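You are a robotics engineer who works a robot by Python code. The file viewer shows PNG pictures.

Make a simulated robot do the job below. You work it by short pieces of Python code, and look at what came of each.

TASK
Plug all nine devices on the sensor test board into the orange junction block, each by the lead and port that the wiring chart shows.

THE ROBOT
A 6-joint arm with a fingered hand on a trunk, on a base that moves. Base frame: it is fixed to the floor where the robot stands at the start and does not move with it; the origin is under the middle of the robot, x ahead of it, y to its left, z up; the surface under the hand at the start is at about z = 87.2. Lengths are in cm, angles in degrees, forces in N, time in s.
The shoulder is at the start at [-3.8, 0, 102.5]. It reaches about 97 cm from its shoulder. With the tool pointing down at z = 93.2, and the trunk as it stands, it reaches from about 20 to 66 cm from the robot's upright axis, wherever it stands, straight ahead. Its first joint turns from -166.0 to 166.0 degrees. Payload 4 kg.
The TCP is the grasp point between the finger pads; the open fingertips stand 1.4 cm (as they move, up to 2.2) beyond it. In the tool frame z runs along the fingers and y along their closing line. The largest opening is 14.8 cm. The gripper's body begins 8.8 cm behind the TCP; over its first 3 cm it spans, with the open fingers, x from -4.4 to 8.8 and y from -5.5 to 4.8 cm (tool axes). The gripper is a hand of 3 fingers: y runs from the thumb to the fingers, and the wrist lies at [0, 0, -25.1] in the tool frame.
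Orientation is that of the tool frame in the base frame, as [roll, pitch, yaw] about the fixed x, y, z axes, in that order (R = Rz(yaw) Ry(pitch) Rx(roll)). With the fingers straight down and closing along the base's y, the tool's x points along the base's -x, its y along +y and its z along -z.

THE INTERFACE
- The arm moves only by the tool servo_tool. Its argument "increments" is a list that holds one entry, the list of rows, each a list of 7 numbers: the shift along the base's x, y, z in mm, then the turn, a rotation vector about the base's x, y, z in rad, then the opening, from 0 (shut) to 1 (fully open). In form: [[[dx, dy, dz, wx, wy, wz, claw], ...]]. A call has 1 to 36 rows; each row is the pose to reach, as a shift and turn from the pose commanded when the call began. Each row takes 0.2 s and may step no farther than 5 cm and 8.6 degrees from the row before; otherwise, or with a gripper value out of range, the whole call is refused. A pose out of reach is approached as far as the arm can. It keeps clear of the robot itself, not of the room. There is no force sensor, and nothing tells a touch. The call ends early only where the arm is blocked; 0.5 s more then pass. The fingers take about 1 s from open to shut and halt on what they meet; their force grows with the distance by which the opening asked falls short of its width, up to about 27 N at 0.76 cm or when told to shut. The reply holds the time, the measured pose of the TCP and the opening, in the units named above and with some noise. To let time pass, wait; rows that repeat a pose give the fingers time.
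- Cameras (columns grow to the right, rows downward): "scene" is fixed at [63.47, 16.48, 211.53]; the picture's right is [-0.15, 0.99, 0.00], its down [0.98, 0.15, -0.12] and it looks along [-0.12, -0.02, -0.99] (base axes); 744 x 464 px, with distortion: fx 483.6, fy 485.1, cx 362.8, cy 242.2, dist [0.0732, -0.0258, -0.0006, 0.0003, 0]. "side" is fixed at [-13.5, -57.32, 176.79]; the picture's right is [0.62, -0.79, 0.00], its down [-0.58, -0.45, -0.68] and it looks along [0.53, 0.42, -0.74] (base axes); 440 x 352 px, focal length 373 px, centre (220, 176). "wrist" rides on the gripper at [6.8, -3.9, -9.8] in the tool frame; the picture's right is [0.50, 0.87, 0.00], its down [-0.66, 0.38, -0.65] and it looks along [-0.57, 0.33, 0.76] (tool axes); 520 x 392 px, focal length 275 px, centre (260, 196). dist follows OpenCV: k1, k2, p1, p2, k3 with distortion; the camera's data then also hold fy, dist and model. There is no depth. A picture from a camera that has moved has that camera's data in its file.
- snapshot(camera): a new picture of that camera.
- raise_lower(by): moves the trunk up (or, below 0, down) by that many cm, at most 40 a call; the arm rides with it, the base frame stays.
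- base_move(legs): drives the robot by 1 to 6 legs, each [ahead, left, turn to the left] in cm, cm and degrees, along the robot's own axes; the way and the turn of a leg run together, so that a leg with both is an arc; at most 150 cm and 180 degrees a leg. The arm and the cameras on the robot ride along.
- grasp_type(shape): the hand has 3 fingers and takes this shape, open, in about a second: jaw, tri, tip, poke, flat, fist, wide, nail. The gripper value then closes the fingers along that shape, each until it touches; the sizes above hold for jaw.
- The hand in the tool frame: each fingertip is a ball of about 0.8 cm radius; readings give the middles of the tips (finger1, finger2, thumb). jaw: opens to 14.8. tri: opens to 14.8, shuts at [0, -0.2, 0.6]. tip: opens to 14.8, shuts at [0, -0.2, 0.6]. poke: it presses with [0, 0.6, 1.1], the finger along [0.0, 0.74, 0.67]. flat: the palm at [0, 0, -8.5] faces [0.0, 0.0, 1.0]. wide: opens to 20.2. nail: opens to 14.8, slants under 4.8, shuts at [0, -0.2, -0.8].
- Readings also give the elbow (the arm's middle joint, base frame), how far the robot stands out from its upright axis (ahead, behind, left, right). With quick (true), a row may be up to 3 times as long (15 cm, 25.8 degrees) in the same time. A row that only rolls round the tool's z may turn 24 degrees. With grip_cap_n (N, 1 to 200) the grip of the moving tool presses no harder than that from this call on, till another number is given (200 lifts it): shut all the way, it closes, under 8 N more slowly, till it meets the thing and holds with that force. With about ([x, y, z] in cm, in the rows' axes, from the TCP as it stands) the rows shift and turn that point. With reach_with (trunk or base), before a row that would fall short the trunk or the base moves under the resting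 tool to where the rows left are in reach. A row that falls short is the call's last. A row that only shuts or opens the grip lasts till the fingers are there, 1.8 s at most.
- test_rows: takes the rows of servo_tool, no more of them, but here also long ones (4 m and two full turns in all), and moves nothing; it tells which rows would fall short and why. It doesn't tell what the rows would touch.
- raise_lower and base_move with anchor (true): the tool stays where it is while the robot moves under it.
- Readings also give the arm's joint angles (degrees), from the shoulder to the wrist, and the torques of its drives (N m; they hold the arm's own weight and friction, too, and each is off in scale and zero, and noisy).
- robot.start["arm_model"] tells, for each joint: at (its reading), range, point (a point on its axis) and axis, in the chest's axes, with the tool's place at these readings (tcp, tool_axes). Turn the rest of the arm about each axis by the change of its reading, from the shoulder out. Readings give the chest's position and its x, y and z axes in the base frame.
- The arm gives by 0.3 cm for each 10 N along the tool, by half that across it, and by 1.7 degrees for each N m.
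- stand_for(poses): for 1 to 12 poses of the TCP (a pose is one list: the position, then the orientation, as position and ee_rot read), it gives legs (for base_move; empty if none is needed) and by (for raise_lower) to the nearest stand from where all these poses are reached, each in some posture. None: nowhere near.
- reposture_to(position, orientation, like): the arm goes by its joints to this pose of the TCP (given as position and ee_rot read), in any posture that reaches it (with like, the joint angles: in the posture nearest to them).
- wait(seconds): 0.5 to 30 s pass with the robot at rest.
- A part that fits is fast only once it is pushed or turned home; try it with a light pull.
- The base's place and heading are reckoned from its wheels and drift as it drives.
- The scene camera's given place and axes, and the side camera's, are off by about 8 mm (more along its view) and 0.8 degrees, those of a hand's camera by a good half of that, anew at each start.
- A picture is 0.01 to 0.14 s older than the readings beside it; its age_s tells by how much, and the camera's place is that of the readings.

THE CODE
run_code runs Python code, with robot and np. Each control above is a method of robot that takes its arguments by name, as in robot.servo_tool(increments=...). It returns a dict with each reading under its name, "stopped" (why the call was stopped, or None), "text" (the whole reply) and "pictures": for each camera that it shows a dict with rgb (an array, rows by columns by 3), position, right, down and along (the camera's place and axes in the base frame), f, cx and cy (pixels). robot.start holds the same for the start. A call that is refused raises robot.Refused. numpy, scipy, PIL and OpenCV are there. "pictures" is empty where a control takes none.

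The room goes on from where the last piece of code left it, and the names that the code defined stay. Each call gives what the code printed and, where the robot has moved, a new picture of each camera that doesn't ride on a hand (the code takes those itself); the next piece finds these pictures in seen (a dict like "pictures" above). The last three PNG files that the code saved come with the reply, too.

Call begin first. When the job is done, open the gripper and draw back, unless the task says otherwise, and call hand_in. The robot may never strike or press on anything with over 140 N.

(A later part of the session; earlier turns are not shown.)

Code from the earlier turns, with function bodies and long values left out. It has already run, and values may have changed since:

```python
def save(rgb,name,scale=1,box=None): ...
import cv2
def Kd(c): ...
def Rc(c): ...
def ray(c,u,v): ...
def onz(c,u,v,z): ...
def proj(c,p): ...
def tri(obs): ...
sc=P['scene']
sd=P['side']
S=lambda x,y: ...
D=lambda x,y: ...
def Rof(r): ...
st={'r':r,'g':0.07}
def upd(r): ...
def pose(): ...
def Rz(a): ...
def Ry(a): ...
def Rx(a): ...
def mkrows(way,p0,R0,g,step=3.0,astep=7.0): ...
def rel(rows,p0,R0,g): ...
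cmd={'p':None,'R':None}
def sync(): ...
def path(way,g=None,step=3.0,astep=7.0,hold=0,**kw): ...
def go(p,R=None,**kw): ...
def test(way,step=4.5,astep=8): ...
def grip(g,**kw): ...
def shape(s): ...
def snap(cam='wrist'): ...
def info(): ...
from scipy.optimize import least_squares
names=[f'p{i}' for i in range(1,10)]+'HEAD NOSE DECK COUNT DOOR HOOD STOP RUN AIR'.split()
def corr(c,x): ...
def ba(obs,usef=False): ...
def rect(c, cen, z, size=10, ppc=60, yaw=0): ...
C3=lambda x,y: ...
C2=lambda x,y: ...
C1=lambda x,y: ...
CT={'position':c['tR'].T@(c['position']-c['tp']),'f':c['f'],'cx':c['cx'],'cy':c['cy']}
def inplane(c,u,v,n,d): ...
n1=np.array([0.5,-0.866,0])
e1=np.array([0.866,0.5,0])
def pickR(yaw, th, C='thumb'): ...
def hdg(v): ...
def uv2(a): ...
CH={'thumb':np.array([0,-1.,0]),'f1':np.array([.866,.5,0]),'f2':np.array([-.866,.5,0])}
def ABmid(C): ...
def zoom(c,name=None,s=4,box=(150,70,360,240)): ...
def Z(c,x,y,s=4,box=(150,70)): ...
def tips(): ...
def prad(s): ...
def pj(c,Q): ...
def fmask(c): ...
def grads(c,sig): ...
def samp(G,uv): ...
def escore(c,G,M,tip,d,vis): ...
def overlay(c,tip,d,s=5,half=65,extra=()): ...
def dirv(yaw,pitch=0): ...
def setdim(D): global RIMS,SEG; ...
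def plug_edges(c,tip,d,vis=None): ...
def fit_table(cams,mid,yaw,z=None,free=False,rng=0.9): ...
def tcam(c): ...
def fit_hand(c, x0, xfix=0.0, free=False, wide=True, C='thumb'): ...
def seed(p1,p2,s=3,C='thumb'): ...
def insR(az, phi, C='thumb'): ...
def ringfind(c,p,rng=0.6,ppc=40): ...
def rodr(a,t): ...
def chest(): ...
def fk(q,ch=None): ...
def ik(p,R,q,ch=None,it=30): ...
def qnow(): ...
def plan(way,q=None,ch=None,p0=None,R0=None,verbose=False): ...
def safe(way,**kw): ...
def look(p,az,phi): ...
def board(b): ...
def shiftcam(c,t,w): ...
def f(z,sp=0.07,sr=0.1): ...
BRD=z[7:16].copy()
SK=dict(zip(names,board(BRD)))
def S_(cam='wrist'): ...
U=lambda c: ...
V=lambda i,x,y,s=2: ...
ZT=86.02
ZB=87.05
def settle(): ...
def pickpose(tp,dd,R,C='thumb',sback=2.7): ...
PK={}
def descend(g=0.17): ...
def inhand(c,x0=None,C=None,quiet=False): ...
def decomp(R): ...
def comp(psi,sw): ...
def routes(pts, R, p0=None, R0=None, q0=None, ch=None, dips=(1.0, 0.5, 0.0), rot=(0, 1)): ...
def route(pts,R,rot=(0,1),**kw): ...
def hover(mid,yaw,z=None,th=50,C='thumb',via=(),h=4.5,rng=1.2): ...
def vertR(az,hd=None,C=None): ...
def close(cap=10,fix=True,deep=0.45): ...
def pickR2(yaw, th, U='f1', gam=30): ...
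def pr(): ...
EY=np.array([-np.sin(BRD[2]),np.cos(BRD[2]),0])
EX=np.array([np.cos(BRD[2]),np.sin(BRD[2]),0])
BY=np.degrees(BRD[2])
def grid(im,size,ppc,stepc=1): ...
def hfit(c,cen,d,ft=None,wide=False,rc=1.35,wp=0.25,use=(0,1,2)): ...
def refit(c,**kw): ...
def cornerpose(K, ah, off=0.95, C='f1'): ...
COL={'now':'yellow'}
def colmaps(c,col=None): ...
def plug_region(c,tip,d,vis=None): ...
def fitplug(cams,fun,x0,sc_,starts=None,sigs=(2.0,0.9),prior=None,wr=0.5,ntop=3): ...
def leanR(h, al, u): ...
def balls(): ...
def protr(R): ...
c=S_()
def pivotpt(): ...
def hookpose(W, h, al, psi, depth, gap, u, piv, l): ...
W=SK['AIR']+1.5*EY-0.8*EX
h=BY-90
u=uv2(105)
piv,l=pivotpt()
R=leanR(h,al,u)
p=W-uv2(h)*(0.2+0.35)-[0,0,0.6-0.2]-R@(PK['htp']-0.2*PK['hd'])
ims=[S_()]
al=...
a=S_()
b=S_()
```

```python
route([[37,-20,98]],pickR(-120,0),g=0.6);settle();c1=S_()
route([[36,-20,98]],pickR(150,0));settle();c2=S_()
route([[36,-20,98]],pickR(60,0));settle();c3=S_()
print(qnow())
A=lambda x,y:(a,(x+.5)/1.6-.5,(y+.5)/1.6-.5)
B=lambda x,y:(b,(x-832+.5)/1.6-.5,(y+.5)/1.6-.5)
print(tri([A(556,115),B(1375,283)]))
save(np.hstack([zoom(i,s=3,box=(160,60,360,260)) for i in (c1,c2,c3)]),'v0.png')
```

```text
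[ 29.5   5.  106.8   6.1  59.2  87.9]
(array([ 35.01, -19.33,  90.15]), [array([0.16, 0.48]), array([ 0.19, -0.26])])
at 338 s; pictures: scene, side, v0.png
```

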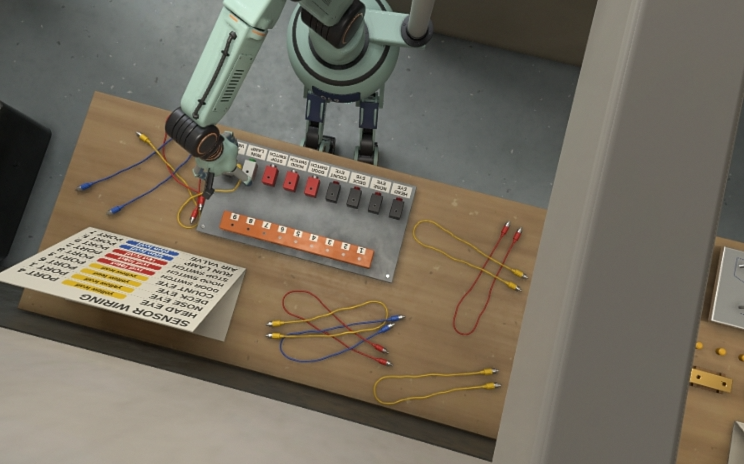

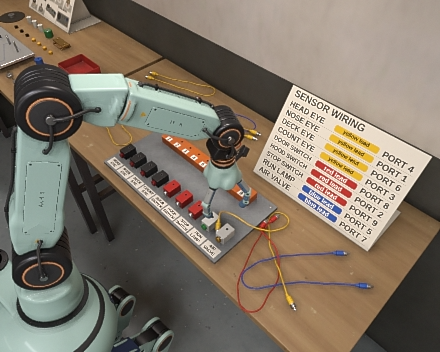

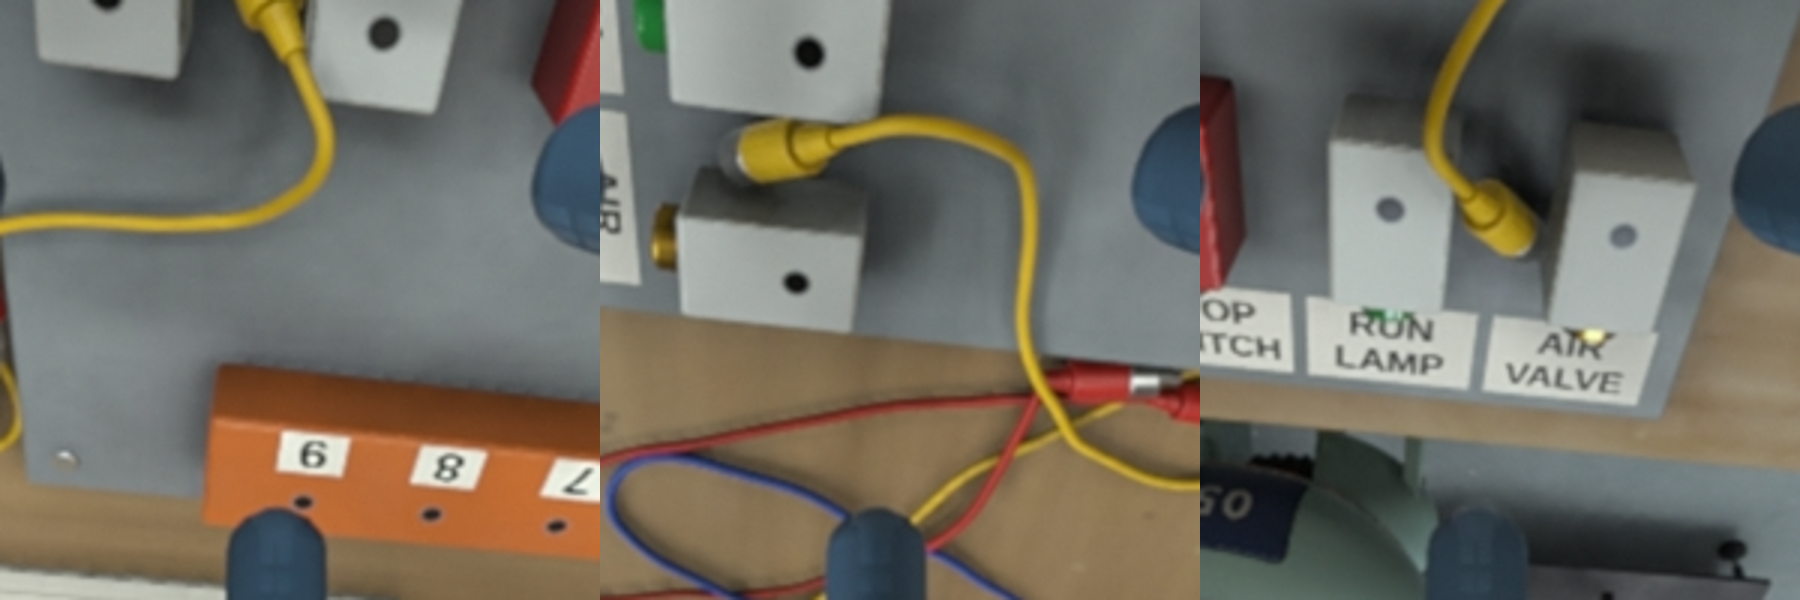

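```python
def carve(cams,lo,hi,res=0.15,col=None,minv=3):
    g=np.stack(np.meshgrid(*[np.arange(lo[i],hi[i],res) for i in range(3)],indexing='ij'),-1).reshape(-1,3)
    yes=np.zeros(len(g));no=np.zeros(len(g))
    for c in cams:
        m=cv2.dilate((colmaps(c,col)[0]>0.4).astype(np.uint8),np.ones((3,3),np.uint8))>0;fm=fmask(c)&~m
        uv=np.round(pj(c,g)).astype(int);ok=(uv[:,0]>=0)&(uv[:,1]>=0)&(uv[:,0]<m.shape[1])&(uv[:,1]<m.shape[0])&((g-c['position'])@c['along']>1)
        u=uv[ok];yes[ok]+=m[u[:,1],u[:,0]];no[ok]+=~m[u[:,1],u[:,0]]&~fm[u[:,1],u[:,0]]
    return g[(yes>=minv)&(no==0)]
def thin(Pq,r=0.9):
    out=[];Pq=Pq.copy()
    while len(Pq):
        p=Pq[0];m=np.linalg.norm(Pq-p,axis=1)<r*1.5;q=Pq[m].mean(0);out.append(q);Pq=Pq[(np.linalg.norm(Pq-q,axis=1)>r)&(np.arange(len(Pq))>0)]
    return np.array(out)
Q=carve([a,b,c1,c2,c3],[31,-34,86],[46,-15,93])
print(thin(Q))
tp,dd,s=None,None,None
x,s=fitplug([a,c2,c3],lambda x:(x[:3]+4.6*dirv(x[3]*20,x[4]*20),dirv(x[3]*20,x[4]*20)),[35,-19.35,90.15,-150/20,-38/20],[0.15]*5);print(x[:3],x[3:]*20,s)
```

```text
[[ 33.24 -20.3   88.79]
 [ 33.56 -20.09  87.89]
 [ 33.85 -20.17  89.71]
 [ 34.39 -19.8   89.06]
 [ 34.05 -20.75  88.9 ]
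 [ 34.83 -19.59  89.99]
 [ 39.55 -33.85  86.  ]
 [ 40.92 -28.93  86.89]
 [ 40.52 -28.15  86.68]
 [ 41.32 -32.61  86.08]
 [ 41.71 -30.36  86.75]
 [ 41.27 -29.54  86.19]
 [ 41.94 -30.92  87.55]
 [ 42.6  -31.85  86.55]
 [ 42.44 -30.96  86.21]
 [ 43.02 -32.35  87.08]
 [ 42.55 -31.6   87.5 ]
 [ 43.62 -32.93  86.26]
 [ 43.6  -30.83  86.2 ]
 [ 45.19 -33.87  86.71]]
[ 34.88 -19.46  90.07] [-150.41  -37.19] 0.8200182935066649
at 338 s; pictures: none, as the robot has not moved
```

```python
Q=carve([c1,c2,c3],[34,-30,87],[46,-15,95],minv=2)
print(thin(Q))
save(np.hstack([i['rgb'] for i in (c1,c2,c3)]),'v0.png')
```

```text
[[ 34.   -29.85  94.95]
 [ 34.21 -20.11  89.12]
 [ 34.03 -20.2   88.13]
 [ 34.44 -19.66  90.26]
 [ 34.91 -19.37  90.94]
 [ 35.29 -19.24  89.9 ]
 [ 36.5  -18.87  90.68]
 [ 37.43 -19.08  90.17]
 [ 38.59 -19.83  89.58]
 [ 38.2  -19.5   90.45]
 [ 39.44 -20.91  88.69]
 [ 39.86 -22.71  88.15]
 [ 39.75 -21.77  88.3 ]
 [ 40.02 -25.5   87.76]
 [ 39.94 -24.11  87.93]
 [ 40.31 -27.14  87.52]
 [ 40.7  -28.35  87.28]
 [ 40.6  -27.83  88.2 ]
 [ 41.26 -29.68  87.26]
 [ 42.05 -26.1   93.96]
 [ 41.96 -29.59  88.63]
 [ 41.72 -29.01  89.49]
 [ 42.82 -29.97  87.5 ]
 [ 43.22 -27.    93.44]
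 [ 44.2  -27.94  92.57]
 [ 45.11 -28.84  91.61]
 [ 45.68 -29.71  90.88]
 [ 45.67 -28.6   87.4 ]]
at 338 s; pictures: v0.png
```

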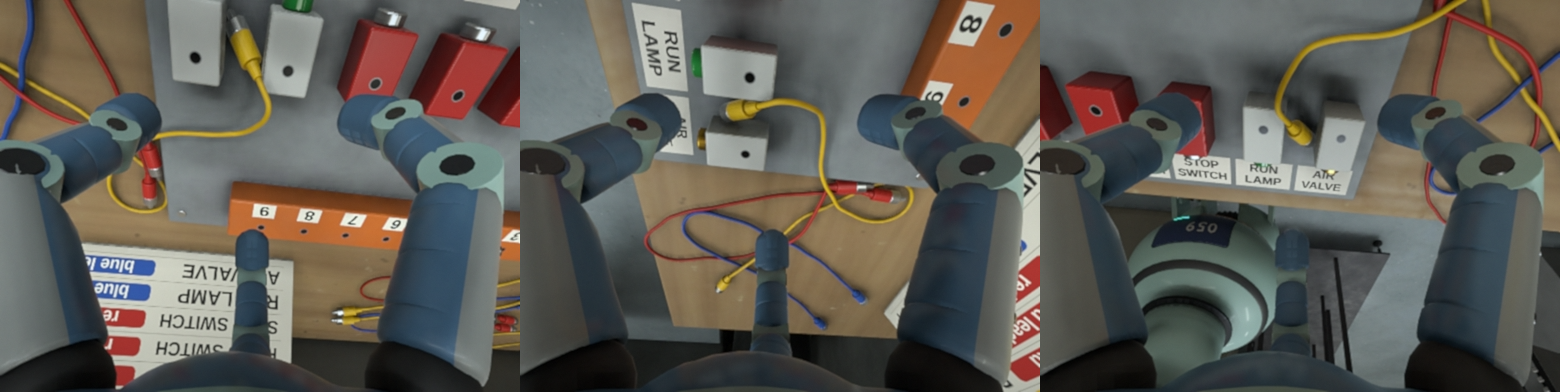

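```python
Pc=np.array([39.8,-22.4,88.05]);best=None
for C in ('thumb','f1','f2'):
    R=pickR(-170,0,C);w,Q_,d_=routes([np.r_[Pc[:2],95]],R)
    if w and (best is None or abs(d_)<best[0]): best=(abs(d_),C,R)
_,C,R=best;print(C)
p=Pc-R@(0.4*CH[C]+[0,0,0.6])
route([p+[0,0,6]],R,g=0.18);go(p+[0,0,0],R,step=1,hold=2);pr();i0=S_()
grip(0,grip_cap_n=5);pr();i1=S_()
go(p+[0,0,4],R,step=0.8,hold=2);i2=S_()
go(p+[0,0,13],R,step=1.5,hold=4);pr();i3=S_()
s=S_('side')
save(np.vstack([np.hstack([i0['rgb'],i1['rgb']]),np.hstack([i2['rgb'],i3['rgb']])]),'v0.png')
save(s['rgb'],'v1.png',4,(170,130,330,280))
```

```text
f2
[-0.13  0.06  0.08] [[1.79, 1.05, 0.62], [-1.73, 1.04, 0.57], [-0.03, -2.12, 0.6]] [2.08 2.14 2.12] [-20.5, 0.68, -1.42, -0.37] 2.52
[-0.19  0.07  0.1 ] [[1.12, 0.61, 0.54], [-1.05, 0.55, 0.55], [-0.1, -1.0, 0.57]] [2.19 2.18 2.17] [-20.34, 1.13, -2.06, -0.05] 0.34
[-0.07  0.   -0.09] [[0.79, 0.46, 0.63], [-0.69, 0.48, 0.69], [0.03, -0.54, 0.7]] [14.91 14.85 14.84] [-19.39, 0.95, -3.64, -0.05] 0.0
at 346 s; pictures: scene, side, v0.png, v1.png
```

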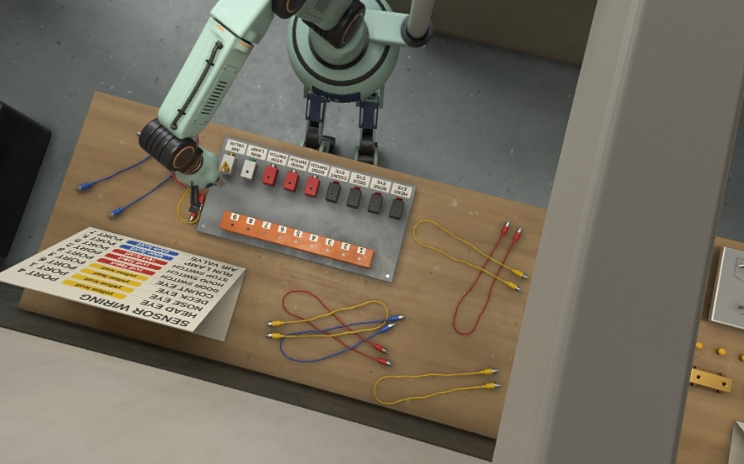

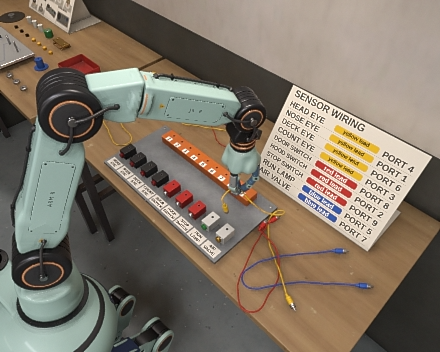

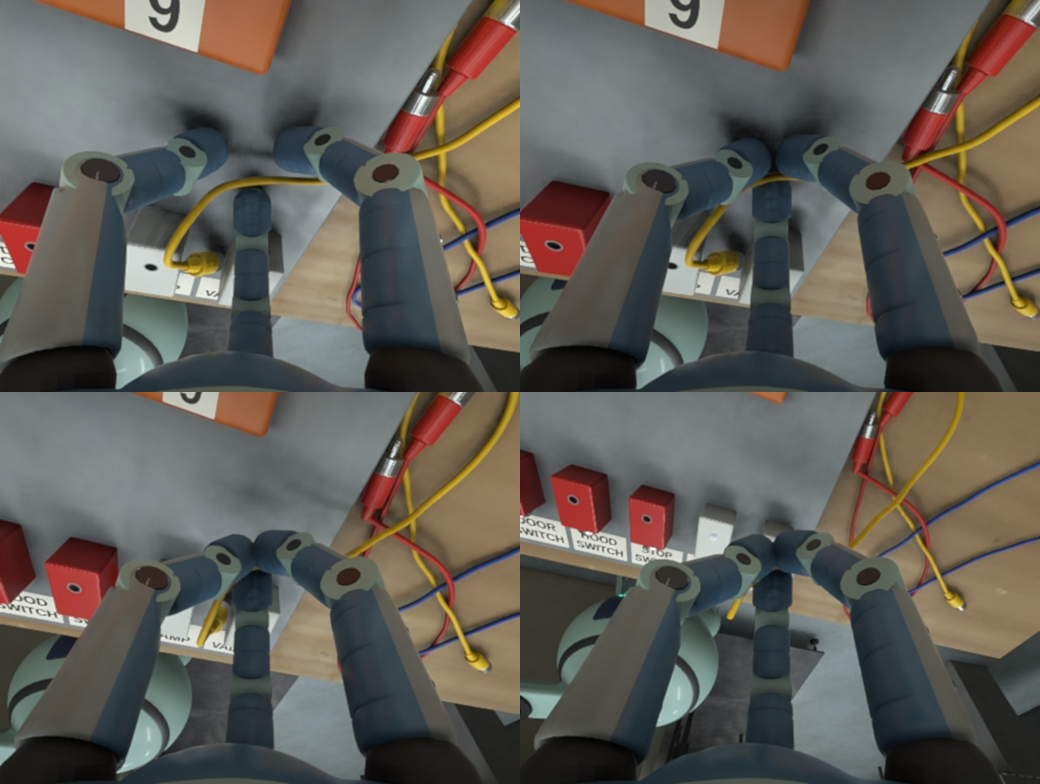

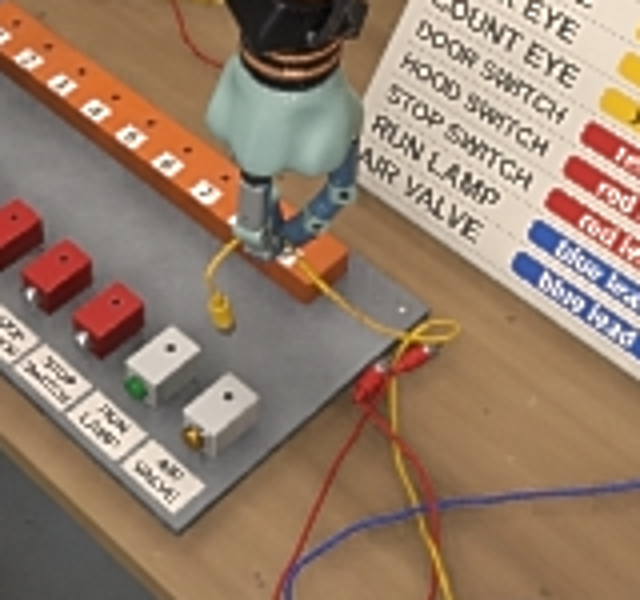

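```python
R2=Rz(-50)@R
route([[44.5,-9,101]],R2,step=1.5,hold=3);s1=S_('side')
go([44.5,-9,95],R2,step=0.8,hold=2)
go([43.5,-14,89.3],R2,step=0.6,hold=2);s2=S_('side')
grip(0.2);go([43.5,-14,97],R2,step=1.5,g=0.3);route([[43,-10,98]],R2,g=0.6,hold=2);settle();c1=S_()
save(np.hstack([zoom(s1,s=4,box=(140,130,290,250)),zoom(s2,s=4,box=(140,130,290,250)),cv2.resize(c1['rgb'],(637,480))]),'v0.png')
```

```text
at 362 s; pictures: scene, side, v0.png
```

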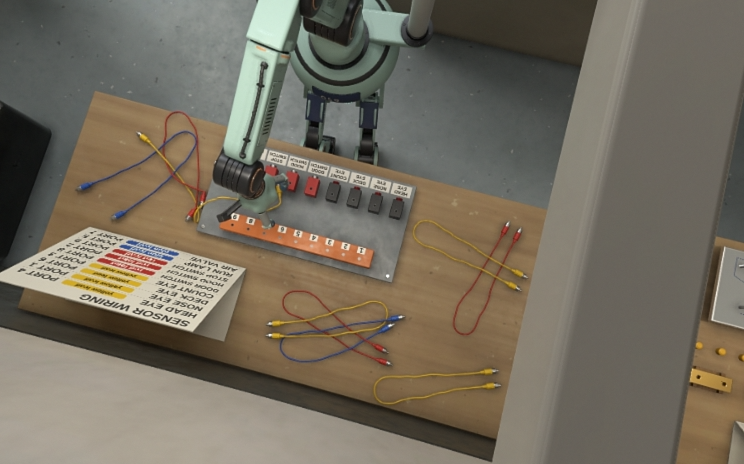

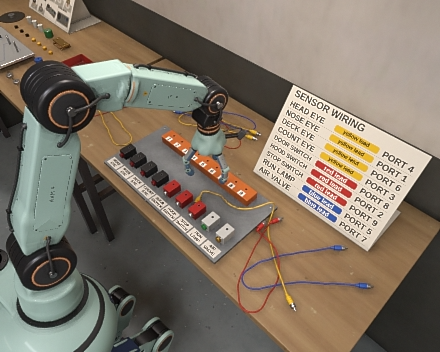

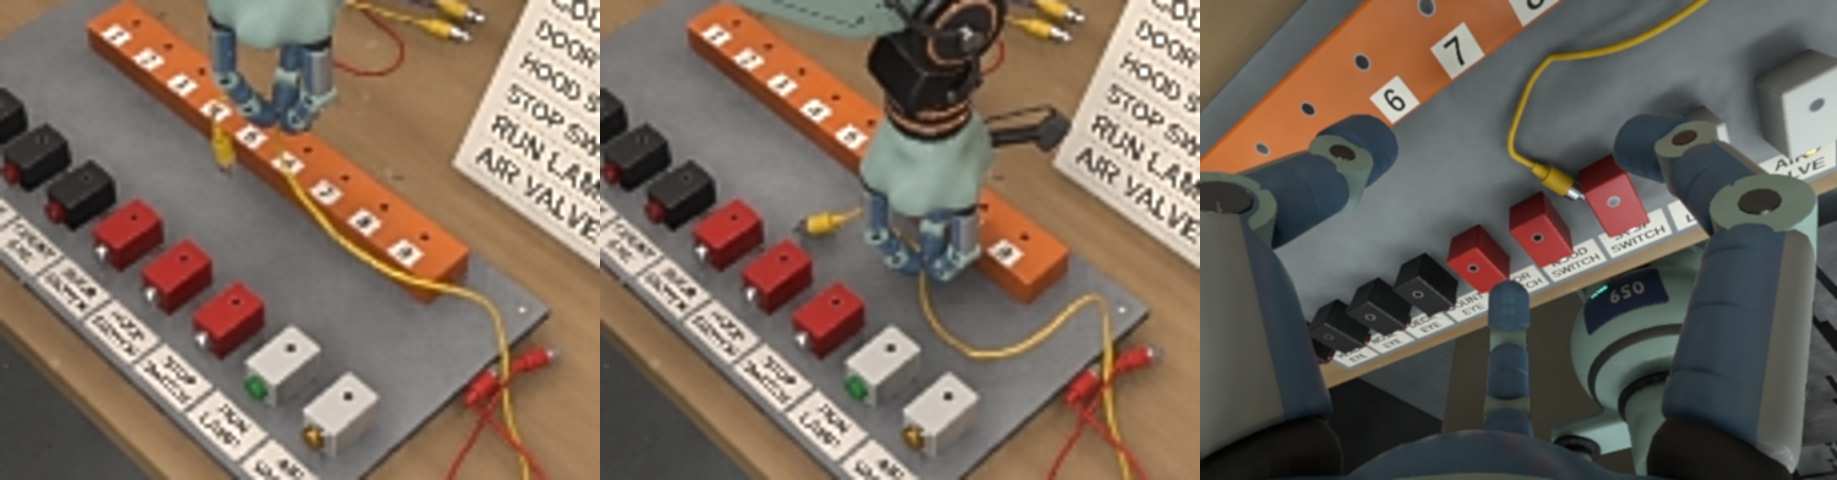

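```python
F=lambda x,y:((x-1200+.5)/637*520-.5,(y+.5)/480*392-.5)
t_=onz(c1,*F(1583,200),ZB+0.65);r_=onz(c1,*F(1535,166),ZB+0.65);print(t_,r_,onz(c1,*F(1513,150),ZB+0.4),onz(c1,*F(1550,60),ZB+0.2))
tp,dd,s=fit_table([c1],t_*0.42+r_*0.58,hdg(t_-r_),ZB+0.65);print(tp,hdg(dd),s)
def toB(p): v=np.array(p)-SK['p5'];return np.array([v@EX,v@EY,p[2]])
def frB(x,y,z=90.09): p=SK['p5']+x*EX+y*EY;p[2]=z;return p
print(toB(tp),toB(tp-4.64*dd))
save(np.hstack([overlay(c1,tp,dd,s=4,half=60),grid(rect(c1,[41,-10],ZB+0.5,12,40),12,40)]),'v0.png')
```

```text
[ 34.86 -10.02  87.7 ] [39.28 -9.02 87.7 ] [41.03 -8.54 87.45] [ 43.78 -13.59  87.25]
[ 34.92 -10.18  87.7 ] -164.34033983191563 0.8460822025717417
[-14.68  -9.57  87.7 ] [-10.4   -7.77  87.7 ]
at 362 s; pictures: v0.png
```

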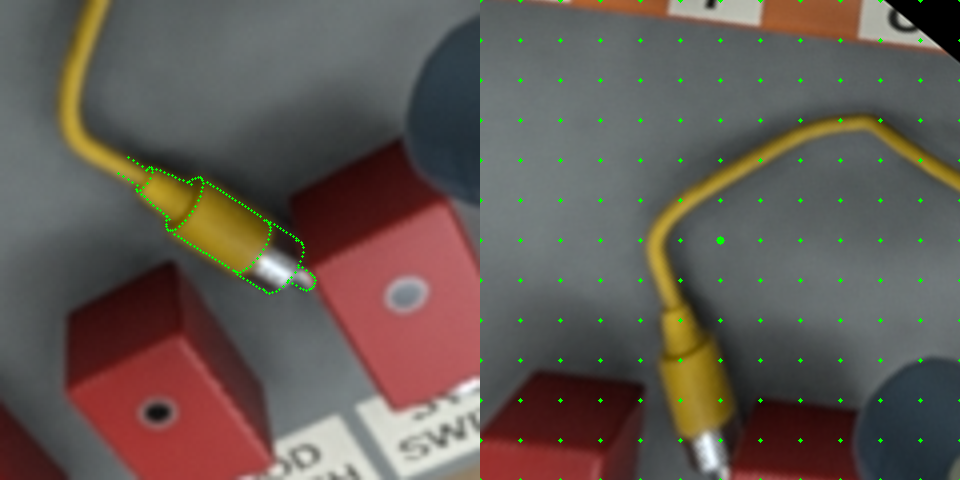

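```python
def bestC(h,pts,Cs=('thumb','f1','f2')):
    best=None
    for C in Cs:
        R=pickR(h,0,C);w,Q_,d_=routes(pts,R)
        if w and (best is None or abs(d_)<best[0]): best=(abs(d_),C,R)
    return best[1],best[2]
C,R=bestC(BY+180,[[41,-9,95]])
z0=ZB+0.8+0.6
route([[41.0,-9.1,94]],R,g=0.03)
go([41.0,-9.1,z0+0.15],R,step=0.7,hold=2);pr()
go(frB(-5.8,-5.5,z0+0.15),R,step=0.5);pr()
go(frB(-5.8,-2.0,z0+0.15),R,step=0.5);pr()
go(cmd['p']+[0,0,3],step=1);route([[42,-7,96]],R,g=0.6,hold=2);settle();c1=S_()
save(np.hstack([cv2.resize(c1['rgb'],(637,480)),grid(rect(c1,[41,-7],ZB+0.65,12,40),12,40)]),'v0.png')
```

```text
[-0.26  0.04  0.26] [[0.87, 0.45, 0.57], [-0.84, 0.38, 0.49], [-0.04, -1.0, 0.6]] [2.27 2.36 2.24] [-16.55, 1.3, -1.44, -0.19] 0.38
[-0.19 -0.07  0.29] [[0.87, 0.45, 0.57], [-0.91, 0.49, 0.59], [-0.04, -1.0, 0.6]] [2.3  2.28 2.27] [-15.72, 0.61, -2.02, 0.59] 0.33
[-0.07 -0.01  0.27] [[0.87, 0.45, 0.57], [-0.61, 0.44, 0.52], [-0.04, -1.0, 0.6]] [2.28 2.33 2.25] [-16.51, 1.04, -0.88, 0.71] 0.29
at 373 s; pictures: scene, side, v0.png
```

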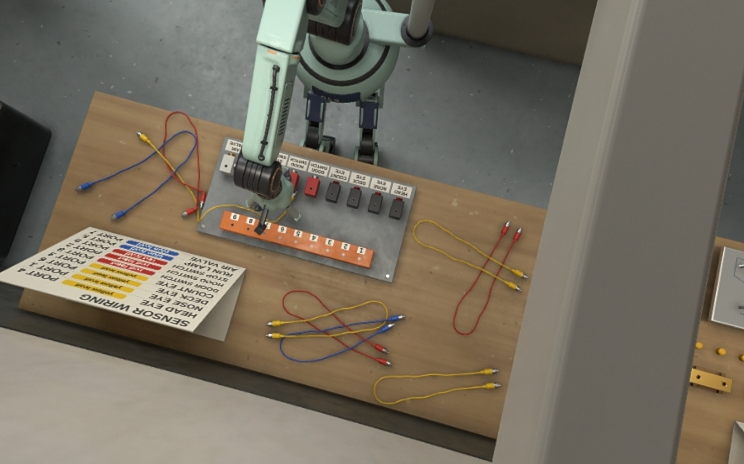

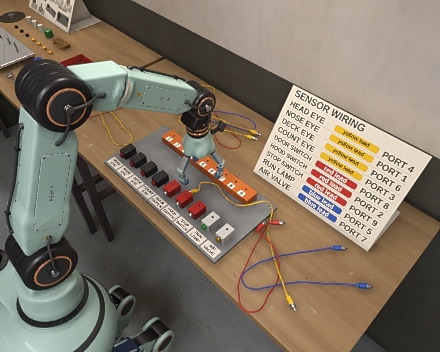

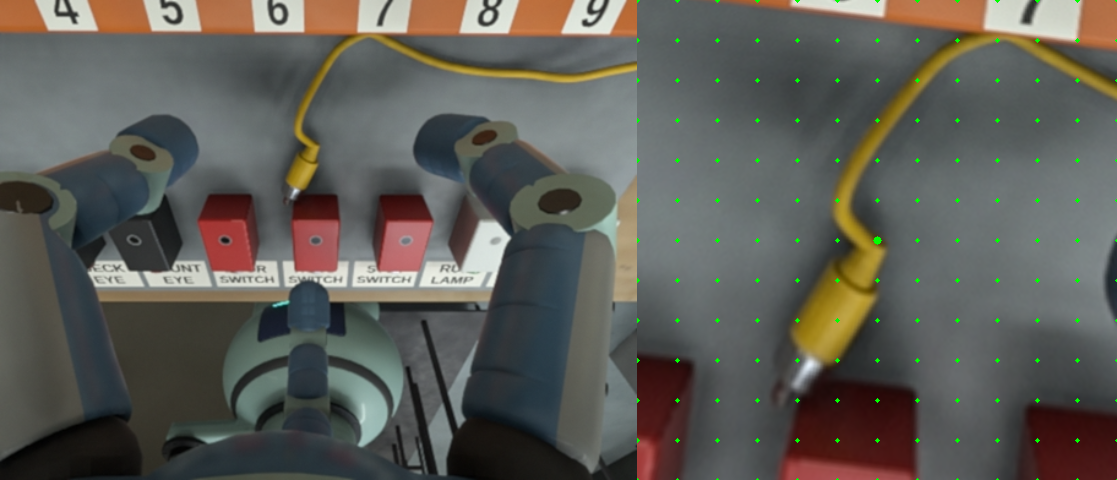

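```python
tp,dd,s=fit_table([c1],[39.1,-5.9],148,ZB+0.65);print(tp,hdg(dd),s)
for C in ('thumb','f1','f2'):
    R=pickR(hdg(dd),40,C);p=pickpose(tp,dd,R,C,3.2);w,Q_,d_=routes([p+[0,0,5],p],R,rot=(0,0.5));print(C,d_,Q_[-1] if w else Q_[0])
```

```text
[37.04 -4.48 87.7 ] 146.9535258033055 0.7925685179550899
thumb 94.0870321651048 [15.27 34.88 82.61 13.69 91.02 12.44]
f1 214.08703216510483 [  15.28   34.88   82.62   13.69   91.02 -107.56]
f2 -25.91296783489514 [ 15.28  34.88  82.61  13.69  91.02 132.44]
at 373 s; pictures: none, as the robot has not moved
```

```python
C='thumb';R=pickR(hdg(dd),45,C);p=pickpose(tp,dd,R,C,3.25)
route([p+[0,0,6]],R,g=0.16);go(p+[0,0,0.35],R,step=0.8,hold=2);pr();i0=S_()
go(p+[0,0,-0.05],R,g=0,hold=4,grip_cap_n=4);pr();i1=S_()
t2=frB(-8.0,3.0,ZB+0.65);d2=uv2(BY+100);R2=pickR(BY+100,45,C);p2=pickpose(t2,d2,R2,C,3.25)
Rm=pickR(hdg(dd)-10,45,C)
safe([(p+[2.2,-0.3,0.05],Rm),(p2+[0,0,0.05],R2)],step=0.8,astep=6,hold=1);pr();i2=S_()
grip(0.17);go(p2+[0,0,4],R2,step=1)
route([[43,-2,94]],pickR(BY+10,0),g=0.6,hold=2);settle();c1=S_()
save(np.hstack([zoom(i,s=2) for i in (i0,i1,i2)]+[grid(rect(c1,[42,-2],ZB+0.65,11.34,30),11,30)]),'v0.png')
```

```text
[-0.    0.12  0.43] [[1.73, 0.99, 0.63], [-1.78, 0.96, 0.61], [0.07, -2.28, 0.68]] [2.25 2.29 4.56] [-19.6, 0.87, -0.22, -0.52] 2.46
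[ 0.13 -0.06  0.72] [[1.31, 0.48, 0.45], [-1.21, 0.54, 0.54], [0.01, -2.45, 0.53]] [2.63 2.53 4.69] [-18.18, 1.02, 1.22, -0.51] 2.46
[-0.23 -0.18  0.38] [[0.32, -0.48, 0.18], [-0.48, 0.33, 0.53], [0.04, -1.61, 0.61]] [3.26 2.43 3.75] [-16.16, 1.03, -1.06, 0.54] 0.81
OFF 1.0817656292253401 1.9342140381406703 clock: 385.7
position: [42.61, -1.64, 89.53]
ee_rot: [-135.6, -1.8, 2.5]
grip_width: 2.45
shape: tip
fingertips: [[1.49, 0.01, 0.34], [-1.77, 1.15, 0.61], [0.03, -1.98, 0.65]]
joint angles: [23.1, 25.8, 0.0, 102.7, 46.6, 71.9, 36.0]
joint torques: [1.36, -8.41, 0.6, -4.61, 0.54, -4.81, 0.23]
elbow: [19.97, -7.74, 130.57]
joints allow a turn about the tool's z of: [130.0, -210.0]
trunk travel left (down, up): [-17.5, 14.2]
robot x, y, heading: [0.0, 0.21, -0.2]
stands out: [51.9, 31.5, 35.4, 26.0]
chest position: [-7.18, 0.02, 102.93]
chest axes: [[0.9829, -0.0001, -0.1839], [-0.0001, 1.0, -0.0007], [0.1839, 0.0007, 0.9829]]
Traceback (most recent call last):
  File "code61", line 8, in <module>
    grip(0.17);go(p2+[0,0,4],R2,step=1)
    ~~~~^^^^^^
  File "code5", line 51, in grip
    return go(cmd['p'],cmd['R'],g=g,hold=1,**kw)
  File "code5", line 45, in go
    def go(p,R=None,**kw): return path([(p,R)],**kw)
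                                  ~~~~^^^^^^^^^^^^^^
  File "code5", line 43, in path
    print('OFF',e,ea,r['text']); sync(); raise RuntimeError('move fell short')
                                         ^^^^^^^^^^^^^^^^^^^^^^^^^^^^^^^^^^^^^
RuntimeError: move fell short
at 386 s; pictures: scene, side
```

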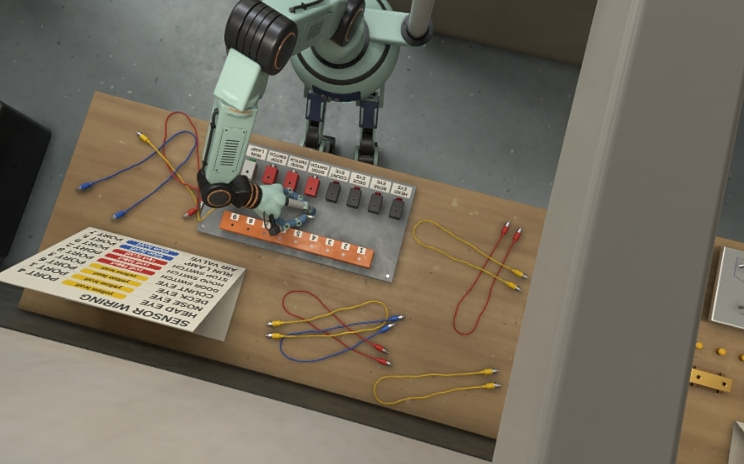

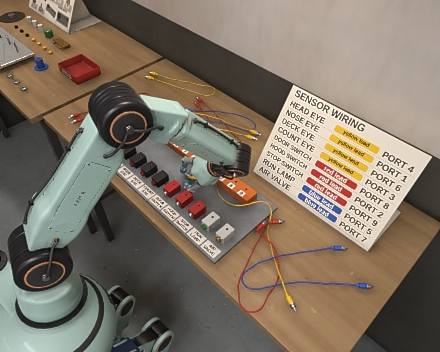

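```python
cmd['p'],cmd['R']=p2+[0,0,0.05],R2
r=upd(robot.servo_tool(increments=[[[0,0,10*k,0,0,0,0.17] for k in (1,2,3,4,5,6,6)]]));sync();pr()
route([[43,-2,97]],pickR(BY+10,0),g=0.6,hold=2);settle();c1=S_()
for n in names:
    u=pj(c1,SK[n])
    if 10<u[0]<510 and 10<u[1]<380:
        q,s=ringfind(c1,SK[n]);print(n,q-SK[n],round(s,2))
save(np.hstack([zoom(i,s=2) for i in (i0,i1,i2)]+[cv2.resize(c1['rgb'],(451,340))]),'v0.png')
```

```text
[0. 0. 0.] [[1.79, 1.15, 0.62], [-1.84, 1.1, 0.58], [0.08, -2.05, 0.66]] [7.43 7.5  9.68] [-22.57, 0.88, -2.93, 0.62] 2.53
Traceback (most recent call last):
  File "code62", line 4, in <module>
    route([[43,-2,97]],pickR(BY+10,0),g=0.6,hold=2);settle();c1=S_()
    ~~~~~^^^^^^^^^^^^^^^^^^^^^^^^^^^^^^^^^^^^^^^^^^
  File "code34", line 27, in route
    if way is None: raise RuntimeError('no route '+str(Q))
                    ^^^^^^^^^^^^^^^^^^^^^^^^^^^^^^^^^^^^^^
RuntimeError: no route ['limit [  2.69   7.32 103.43   0.59  58.46 174.18]', 'limit [  2.69   7.32 103.43   0.59  58.46 174.18]', 'limit [  2.69   7.32 103.43   0.59  58.46 174.18]', 'limit [   4.44    7.67  103.29    4.46   58.74 -171.57]', 'limit [   4.26    7.64  103.32    4.06   58.68 -171.18]', 'limit [   4.07    7.62  103.33    3.65   58.64 -170.77]']
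at 388 s; pictures: scene, side
```

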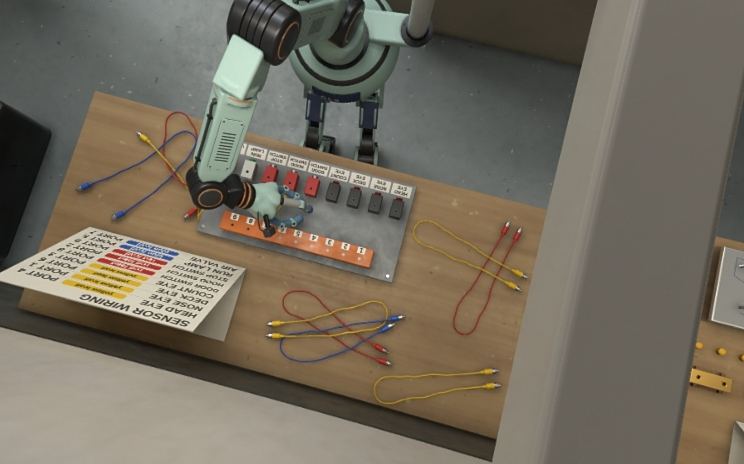

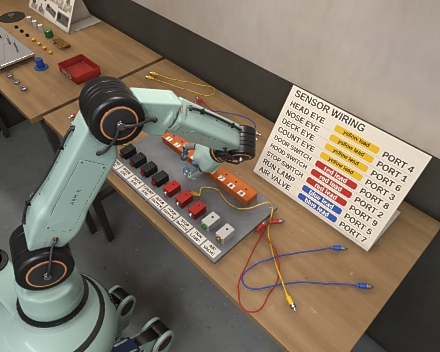

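```python
route([[43,-3,97]],pickR(BY+120,0),g=0.6,hold=2);settle();c1=S_()
for n in names:
    u=pj(c1,SK[n])
    if 10<u[0]<510 and 10<u[1]<380:
        q,s=ringfind(c1,SK[n]);print(n,q-SK[n],round(s,2))
save(np.hstack([zoom(i,s=2) for i in (i0,i1,i2)]+[cv2.resize(c1['rgb'],(451,340))]),'v0.png')
```

```text
p5 [ 0.12 -0.04  0.  ] 1.71
p6 [ 0.1  -0.04  0.  ] 0.67
p7 [-0.42 -0.37  0.  ] 0.57
p8 [ 0.11 -0.07  0.  ] 1.27
p9 [-0.62  0.49  0.  ] 0.62
COUNT [ 0.06 -0.09  0.  ] 1.05
DOOR [ 0.08 -0.04  0.  ] 1.67
HOOD [ 0.09 -0.05  0.  ] 1.35
STOP [0.37 0.57 0.  ] 0.75
RUN [ 0.11 -0.06  0.  ] 1.79
AIR [ 0.11 -0.07  0.  ] 1.78
at 391 s; pictures: scene, side, v0.png
```

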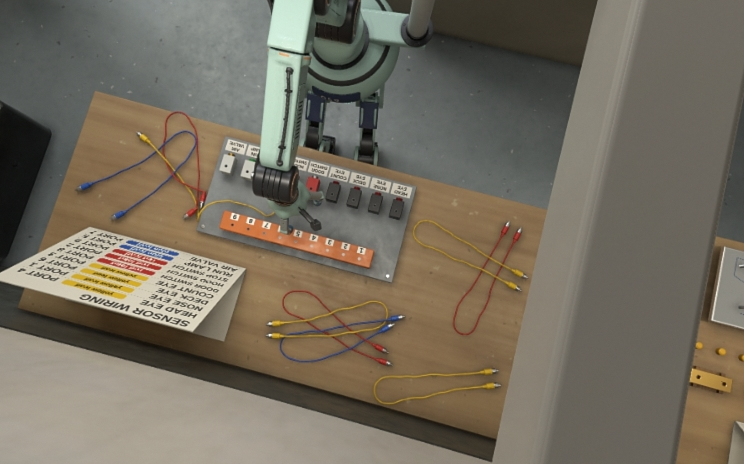

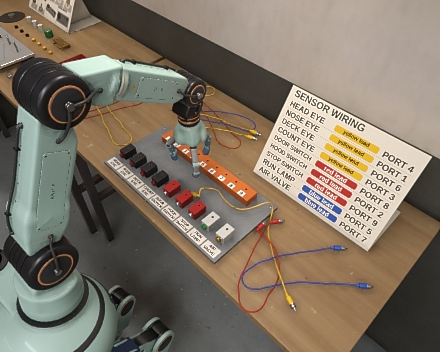

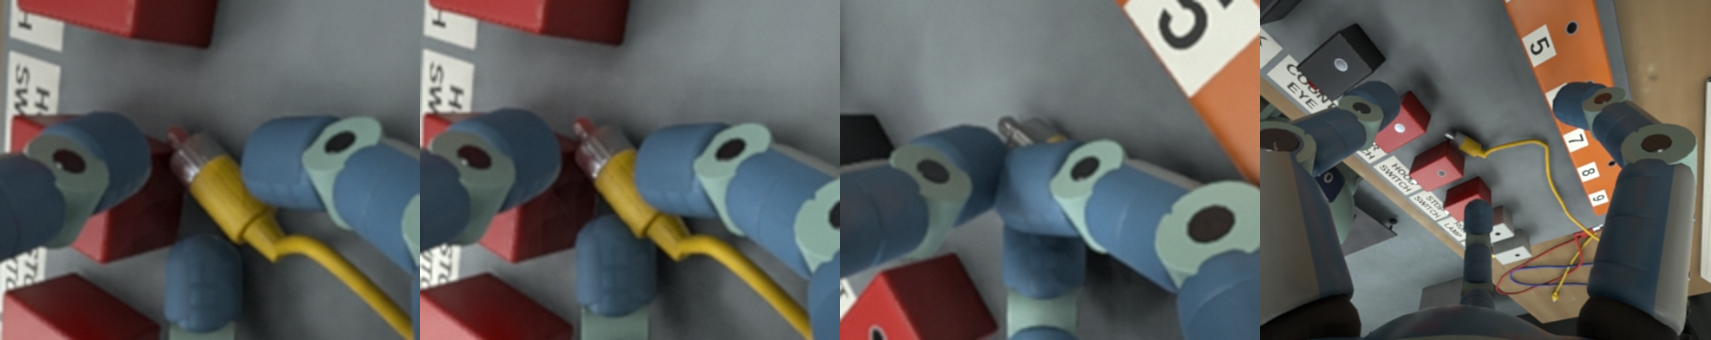

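```python
PLUGGED={}
def handballs(ft=None,nail=None):
    ft=np.array(st['r']['fingertips']) if ft is None else ft;nail=st['r']['shape']=='nail' if nail is None else nail;out=[]
    for f,k in zip(ft,('f1','f2','thumb')):
        e=CH[k];r=f@e
        if nail: j1=e*(r+2.1)+[0,0,f[2]-0.42];j2=e*(4.9+0.4*r)+[0,0,-4.2]
        else: j1=e*(r*0.85+1.75)+[0,0,f[2]-1.6];j2=e*(3.9+0.55*r)+[0,0,-4.1]
        j3=e*3.6+[0,0,-9]
        out+=[(f,0.8),((f+j1)/2,0.88),(j1,0.97),((2*j1+j2)/3,0.95),((j1+2*j2)/3,1.0),(j2,1.2),((j2+j3)/2,1.2)]
    out+=[(np.array([0,0,-12.]),5.0),(np.array([7.0,-3.7,-10.4]),2.2),(np.array([0,0,-18.]),4.5),(np.array([0,0,-25.]),6.5)]
    return np.array([o[0] for o in out]),np.array([o[1] for o in out])
def boxes():
    B=[('block',(-3.1,-19.9,ZB),(1.5,19.9,90.09)),('board',(-22.5,-26.1,ZT),(3.4,26.1,ZB)),('table',(-30,-70,80),(40,62,ZT))]
    for k,n in enumerate(names[9:]): B.append((n,(-17.3-0.8,(4-k)*5.7-1.5,ZB),(-12.8,(4-k)*5.7+1.5,90.09)))
    for n in PLUGGED:
        q=toB(SK[n]);B.append(('plug '+n,(q[0]-.6,q[1]-.6,90),(q[0]+.6,q[1]+.6,93.6)))
    return B
def clear(p,R,ft=None,nail=None,skip=()):
    c,r=handballs(ft,nail);w=p+c@R.T;v=w-SK['p5'];q=np.c_[v@EX,v@EY,w[:,2]];best=(99,)
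    for n,lo,hi in boxes():
        if n in skip: continue
        d=np.maximum(np.array(lo)-q,q-np.array(hi));d=np.linalg.norm(np.maximum(d,0),axis=1)+np.minimum(d.max(1),0)-r
        if d.min()<best[0]: best=(round(float(d.min()),2),n,int(d.argmin()))
    return best
def ftat(r,z=0.6): return np.array([CH[k]*r+[0,0,z] for k in ('f1','f2','thumb')])
route([[40,-25,101],[38,-36,101]],pickR(170,0),g=0.8,hold=2);settle();c1=S_()
save(c1['rgb'],'v0.png',2)
```

```text
at 395 s; pictures: scene, side, v0.png
```

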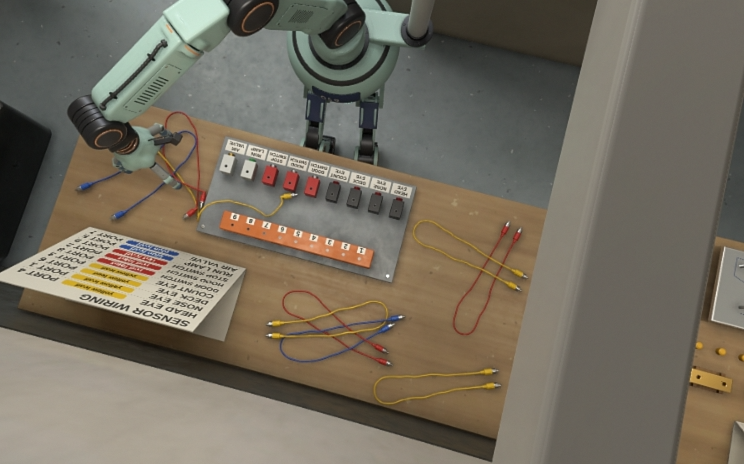

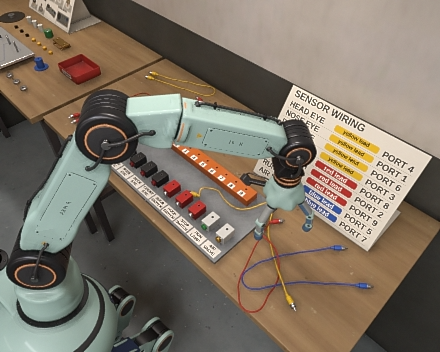

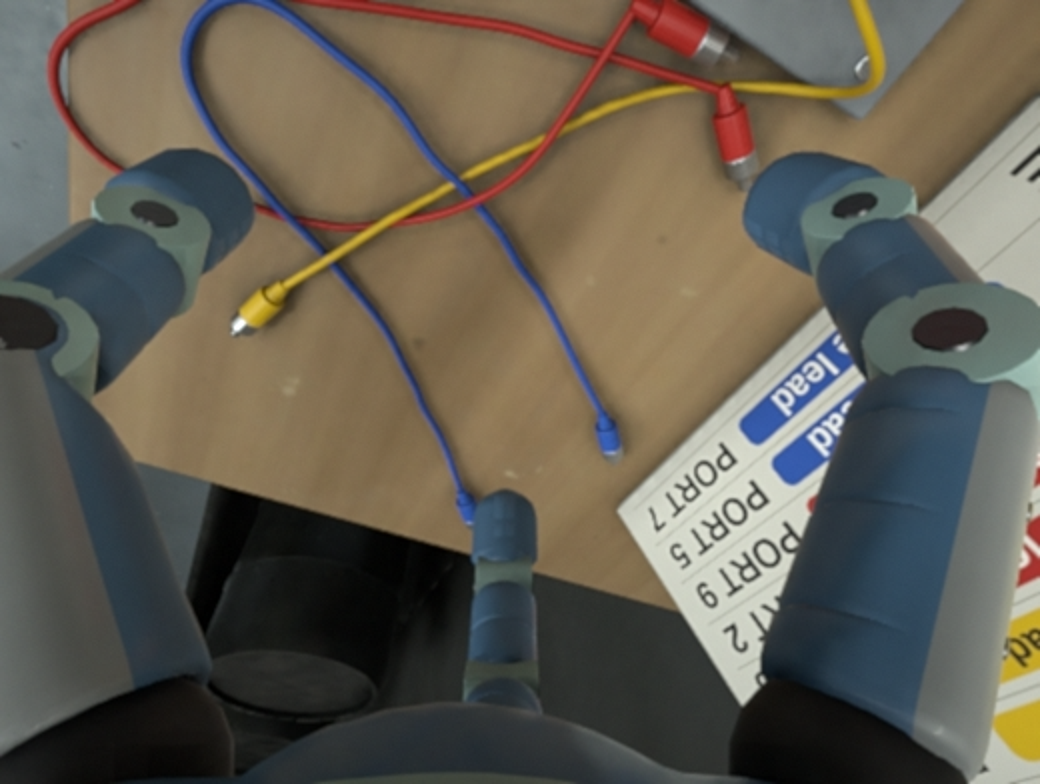

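```python
for nm,p in dict(blue2=[50,-52,87.4],blue1=[45,-59,87.4],ymid=[72,-5,87.4],rmid=[76,24,87.4],yfar=[76,51,87.4],yleft=[52,55,87.4]).items():
    r=robot.stand_for(poses=[[*p,180,0,180+hdg(np.array(p))]]);print(nm,r['text'])
    q,e=ik(np.array(p),pickR(hdg(np.array(p))-90,0),[-hdg(np.array(p)),45,50,0,70,-90],it=100);print(q,e)
```

```text
blue2 legs: [[15.0, -15.0, 0.0]]
by: 0.0
[ 45.65  72.71   4.16   7.42  95.13 -88.31] 2.5151532103481458
blue1 legs: [[15.0, -15.0, 0.0]]
by: 0.0
[ 52.1   73.77   4.16   8.01  94.76 -88.2 ] 3.6857777383553696
ymid legs: [[22.5, 0.0, 0.0]]
by: 0.0
[  3.94  69.7    4.16   0.7   94.86 -89.83] 4.37395453413005
rmid legs: [[22.5, 22.5, 0.0]]
by: 0.0
[-17.46  70.77   4.16  -2.79  93.33 -90.59] 10.844884099990026
yfar legs: [[22.5, 30.0, 0.0]]
by: 0.0
[-33.75  72.83   4.16  -4.55  91.14 -90.98] 18.81817488997902
yleft legs: [[15.0, 15.0, 0.0]]
by: 0.0
[-46.18  73.1    4.16  -7.15  94.37 -91.56] 4.952738987331898
at 395 s; pictures: scene, side
```

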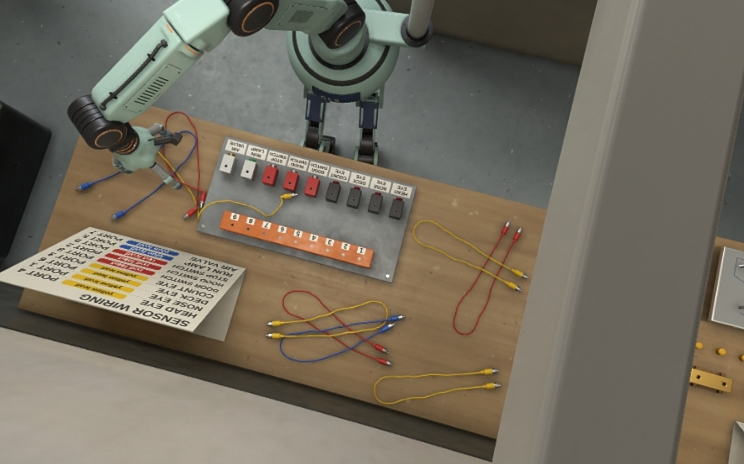

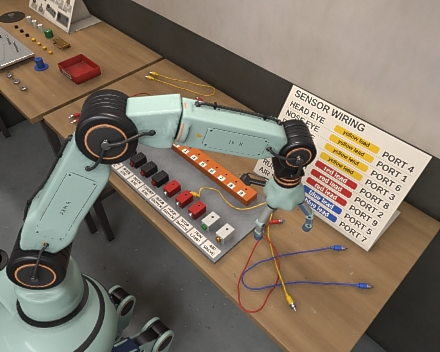

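```python
def setboard(b):
    global BRD,SK,EX,EY,BY
    BRD=b.copy();SK=dict(zip(names,board(BRD)));EY=np.array([-np.sin(BRD[2]),np.cos(BRD[2]),0]);EX=np.array([np.cos(BRD[2]),np.sin(BRD[2]),0]);BY=np.degrees(BRD[2])
def detect(c,rng=0.6,thr=1.25,maxd=34):
    o=[]
    for n in names:
        if n in PLUGGED: continue
        u=pj(c,SK[n]);v=SK[n]-c['position'];dist=np.linalg.norm(v)
        if not(8<u[0]<512 and 8<u[1]<384) or dist>maxd or v@c['along']<0 or -v[2]/dist<0.4: continue
        q,s=ringfind(c,SK[n],rng)
        if s>thr: o.append((n,q,s))
    return o
def localize(cams,rng=1.2,yaw=True):
    ob=[(c,n,q) for c in cams for n,q,s in detect(c,rng)]
    if len(ob)<2: print('too few',len(ob));return
    def bb(x): b=BRD.copy();b[:2]+=x[:2];b[2]+=x[2]/30 if yaw else 0;return b
    f=lambda x:np.r_[np.concatenate([(board(bb(x))[names.index(n)]-q)[:2] for c,n,q in ob]),0.1*x[2]]
    s=least_squares(f,np.zeros(3),loss='cauchy',f_scale=0.1);r=np.linalg.norm(f(s.x)[:-1].reshape(-1,2),axis=1)
    print('board shift',s.x[:2],'yaw %.2f'%np.degrees(s.x[2]/30),'n',len(ob),'res med %.2f max %.2f'%(np.median(r),r.max()))
    setboard(bb(s.x))
def base(dx,dy,dth=0):
    r=upd(robot.base_move(legs=[[dx,dy,dth]]));sync();print(r['robot x, y, heading'],r['position'],r['stopped'])
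route([[38,-12,104],[36,2,104]],pickR(-150,0),g=0.8)
base(7,-14)
settle();c1=S_()
route([[43,-12,101]],pickR(150,0),hold=2);settle();c2=S_()
localize([c1,c2]);localize([c1],0.4);localize([c2],0.4);localize([c1,c2],0.4)
```

```text
[6.95, -14.44, -0.3] [43.23, -12.47, 103.92] None
board shift [ 0.14 -0.36] yaw -0.16 n 14 res med 0.06 max 0.20
board shift [0.05 0.05] yaw -0.02 n 7 res med 0.05 max 0.14
board shift [-0.11 -0.08] yaw 0.09 n 8 res med 0.03 max 0.05
board shift [0.04 0.03] yaw -0.03 n 15 res med 0.07 max 0.21
at 404 s; pictures: scene, side
```

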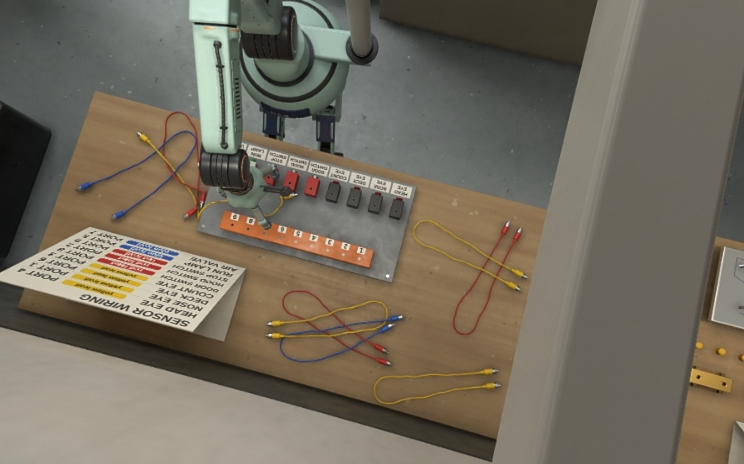

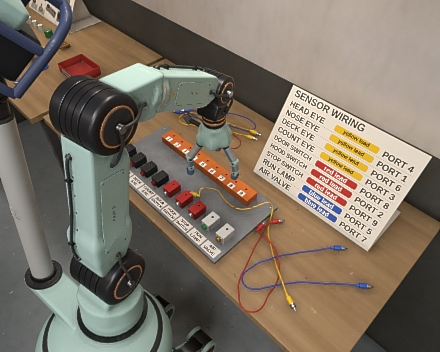

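```python
COL['now']='blue'
route([[38,-30,101],[44,-48,96]],pickR(-170,0),g=0.8,hold=2);settle();c1=S_()
tp,dd,s=fit_table([c1],[49,-51],-55,rng=2.1);print(tp,hdg(dd),s,qnow())
save(np.hstack([overlay(c1,tp,dd,s=4,half=98),cv2.resize(c1['rgb'],None,fx=2,fy=2,interpolation=cv2.INTER_CUBIC)]),'v0.png')
print(tri([(sc,738/3,565/3+80),(sd,761/3,514/3)]),tri([(sc,580/3,755/3+80),(sd,878/3,254/3)]),tri([(sc,270/3,441/3+80),(sd,1103/3,752/3)]))
```

```text
[ 51.05 -51.84  86.67] -53.05584927560588 0.7980778766749761 [ 42.2  18.9  91.1   8.2  62.2 -55.4]
(array([ 59.97, -14.17,  87.3 ]), [array([ 0.65, -0.38]), array([ 0.54, -0.09])]) (array([ 74.67, -15.72, 113.54]), [array([-0.2 ,  0.09]), array([-0.15,  0.03])]) (array([ 55.6 , -55.86,  85.77]), [array([ 0.32, -0.1 ]), array([ 0.24, -0.06])])
at 408 s; pictures: scene, side, v0.png
```

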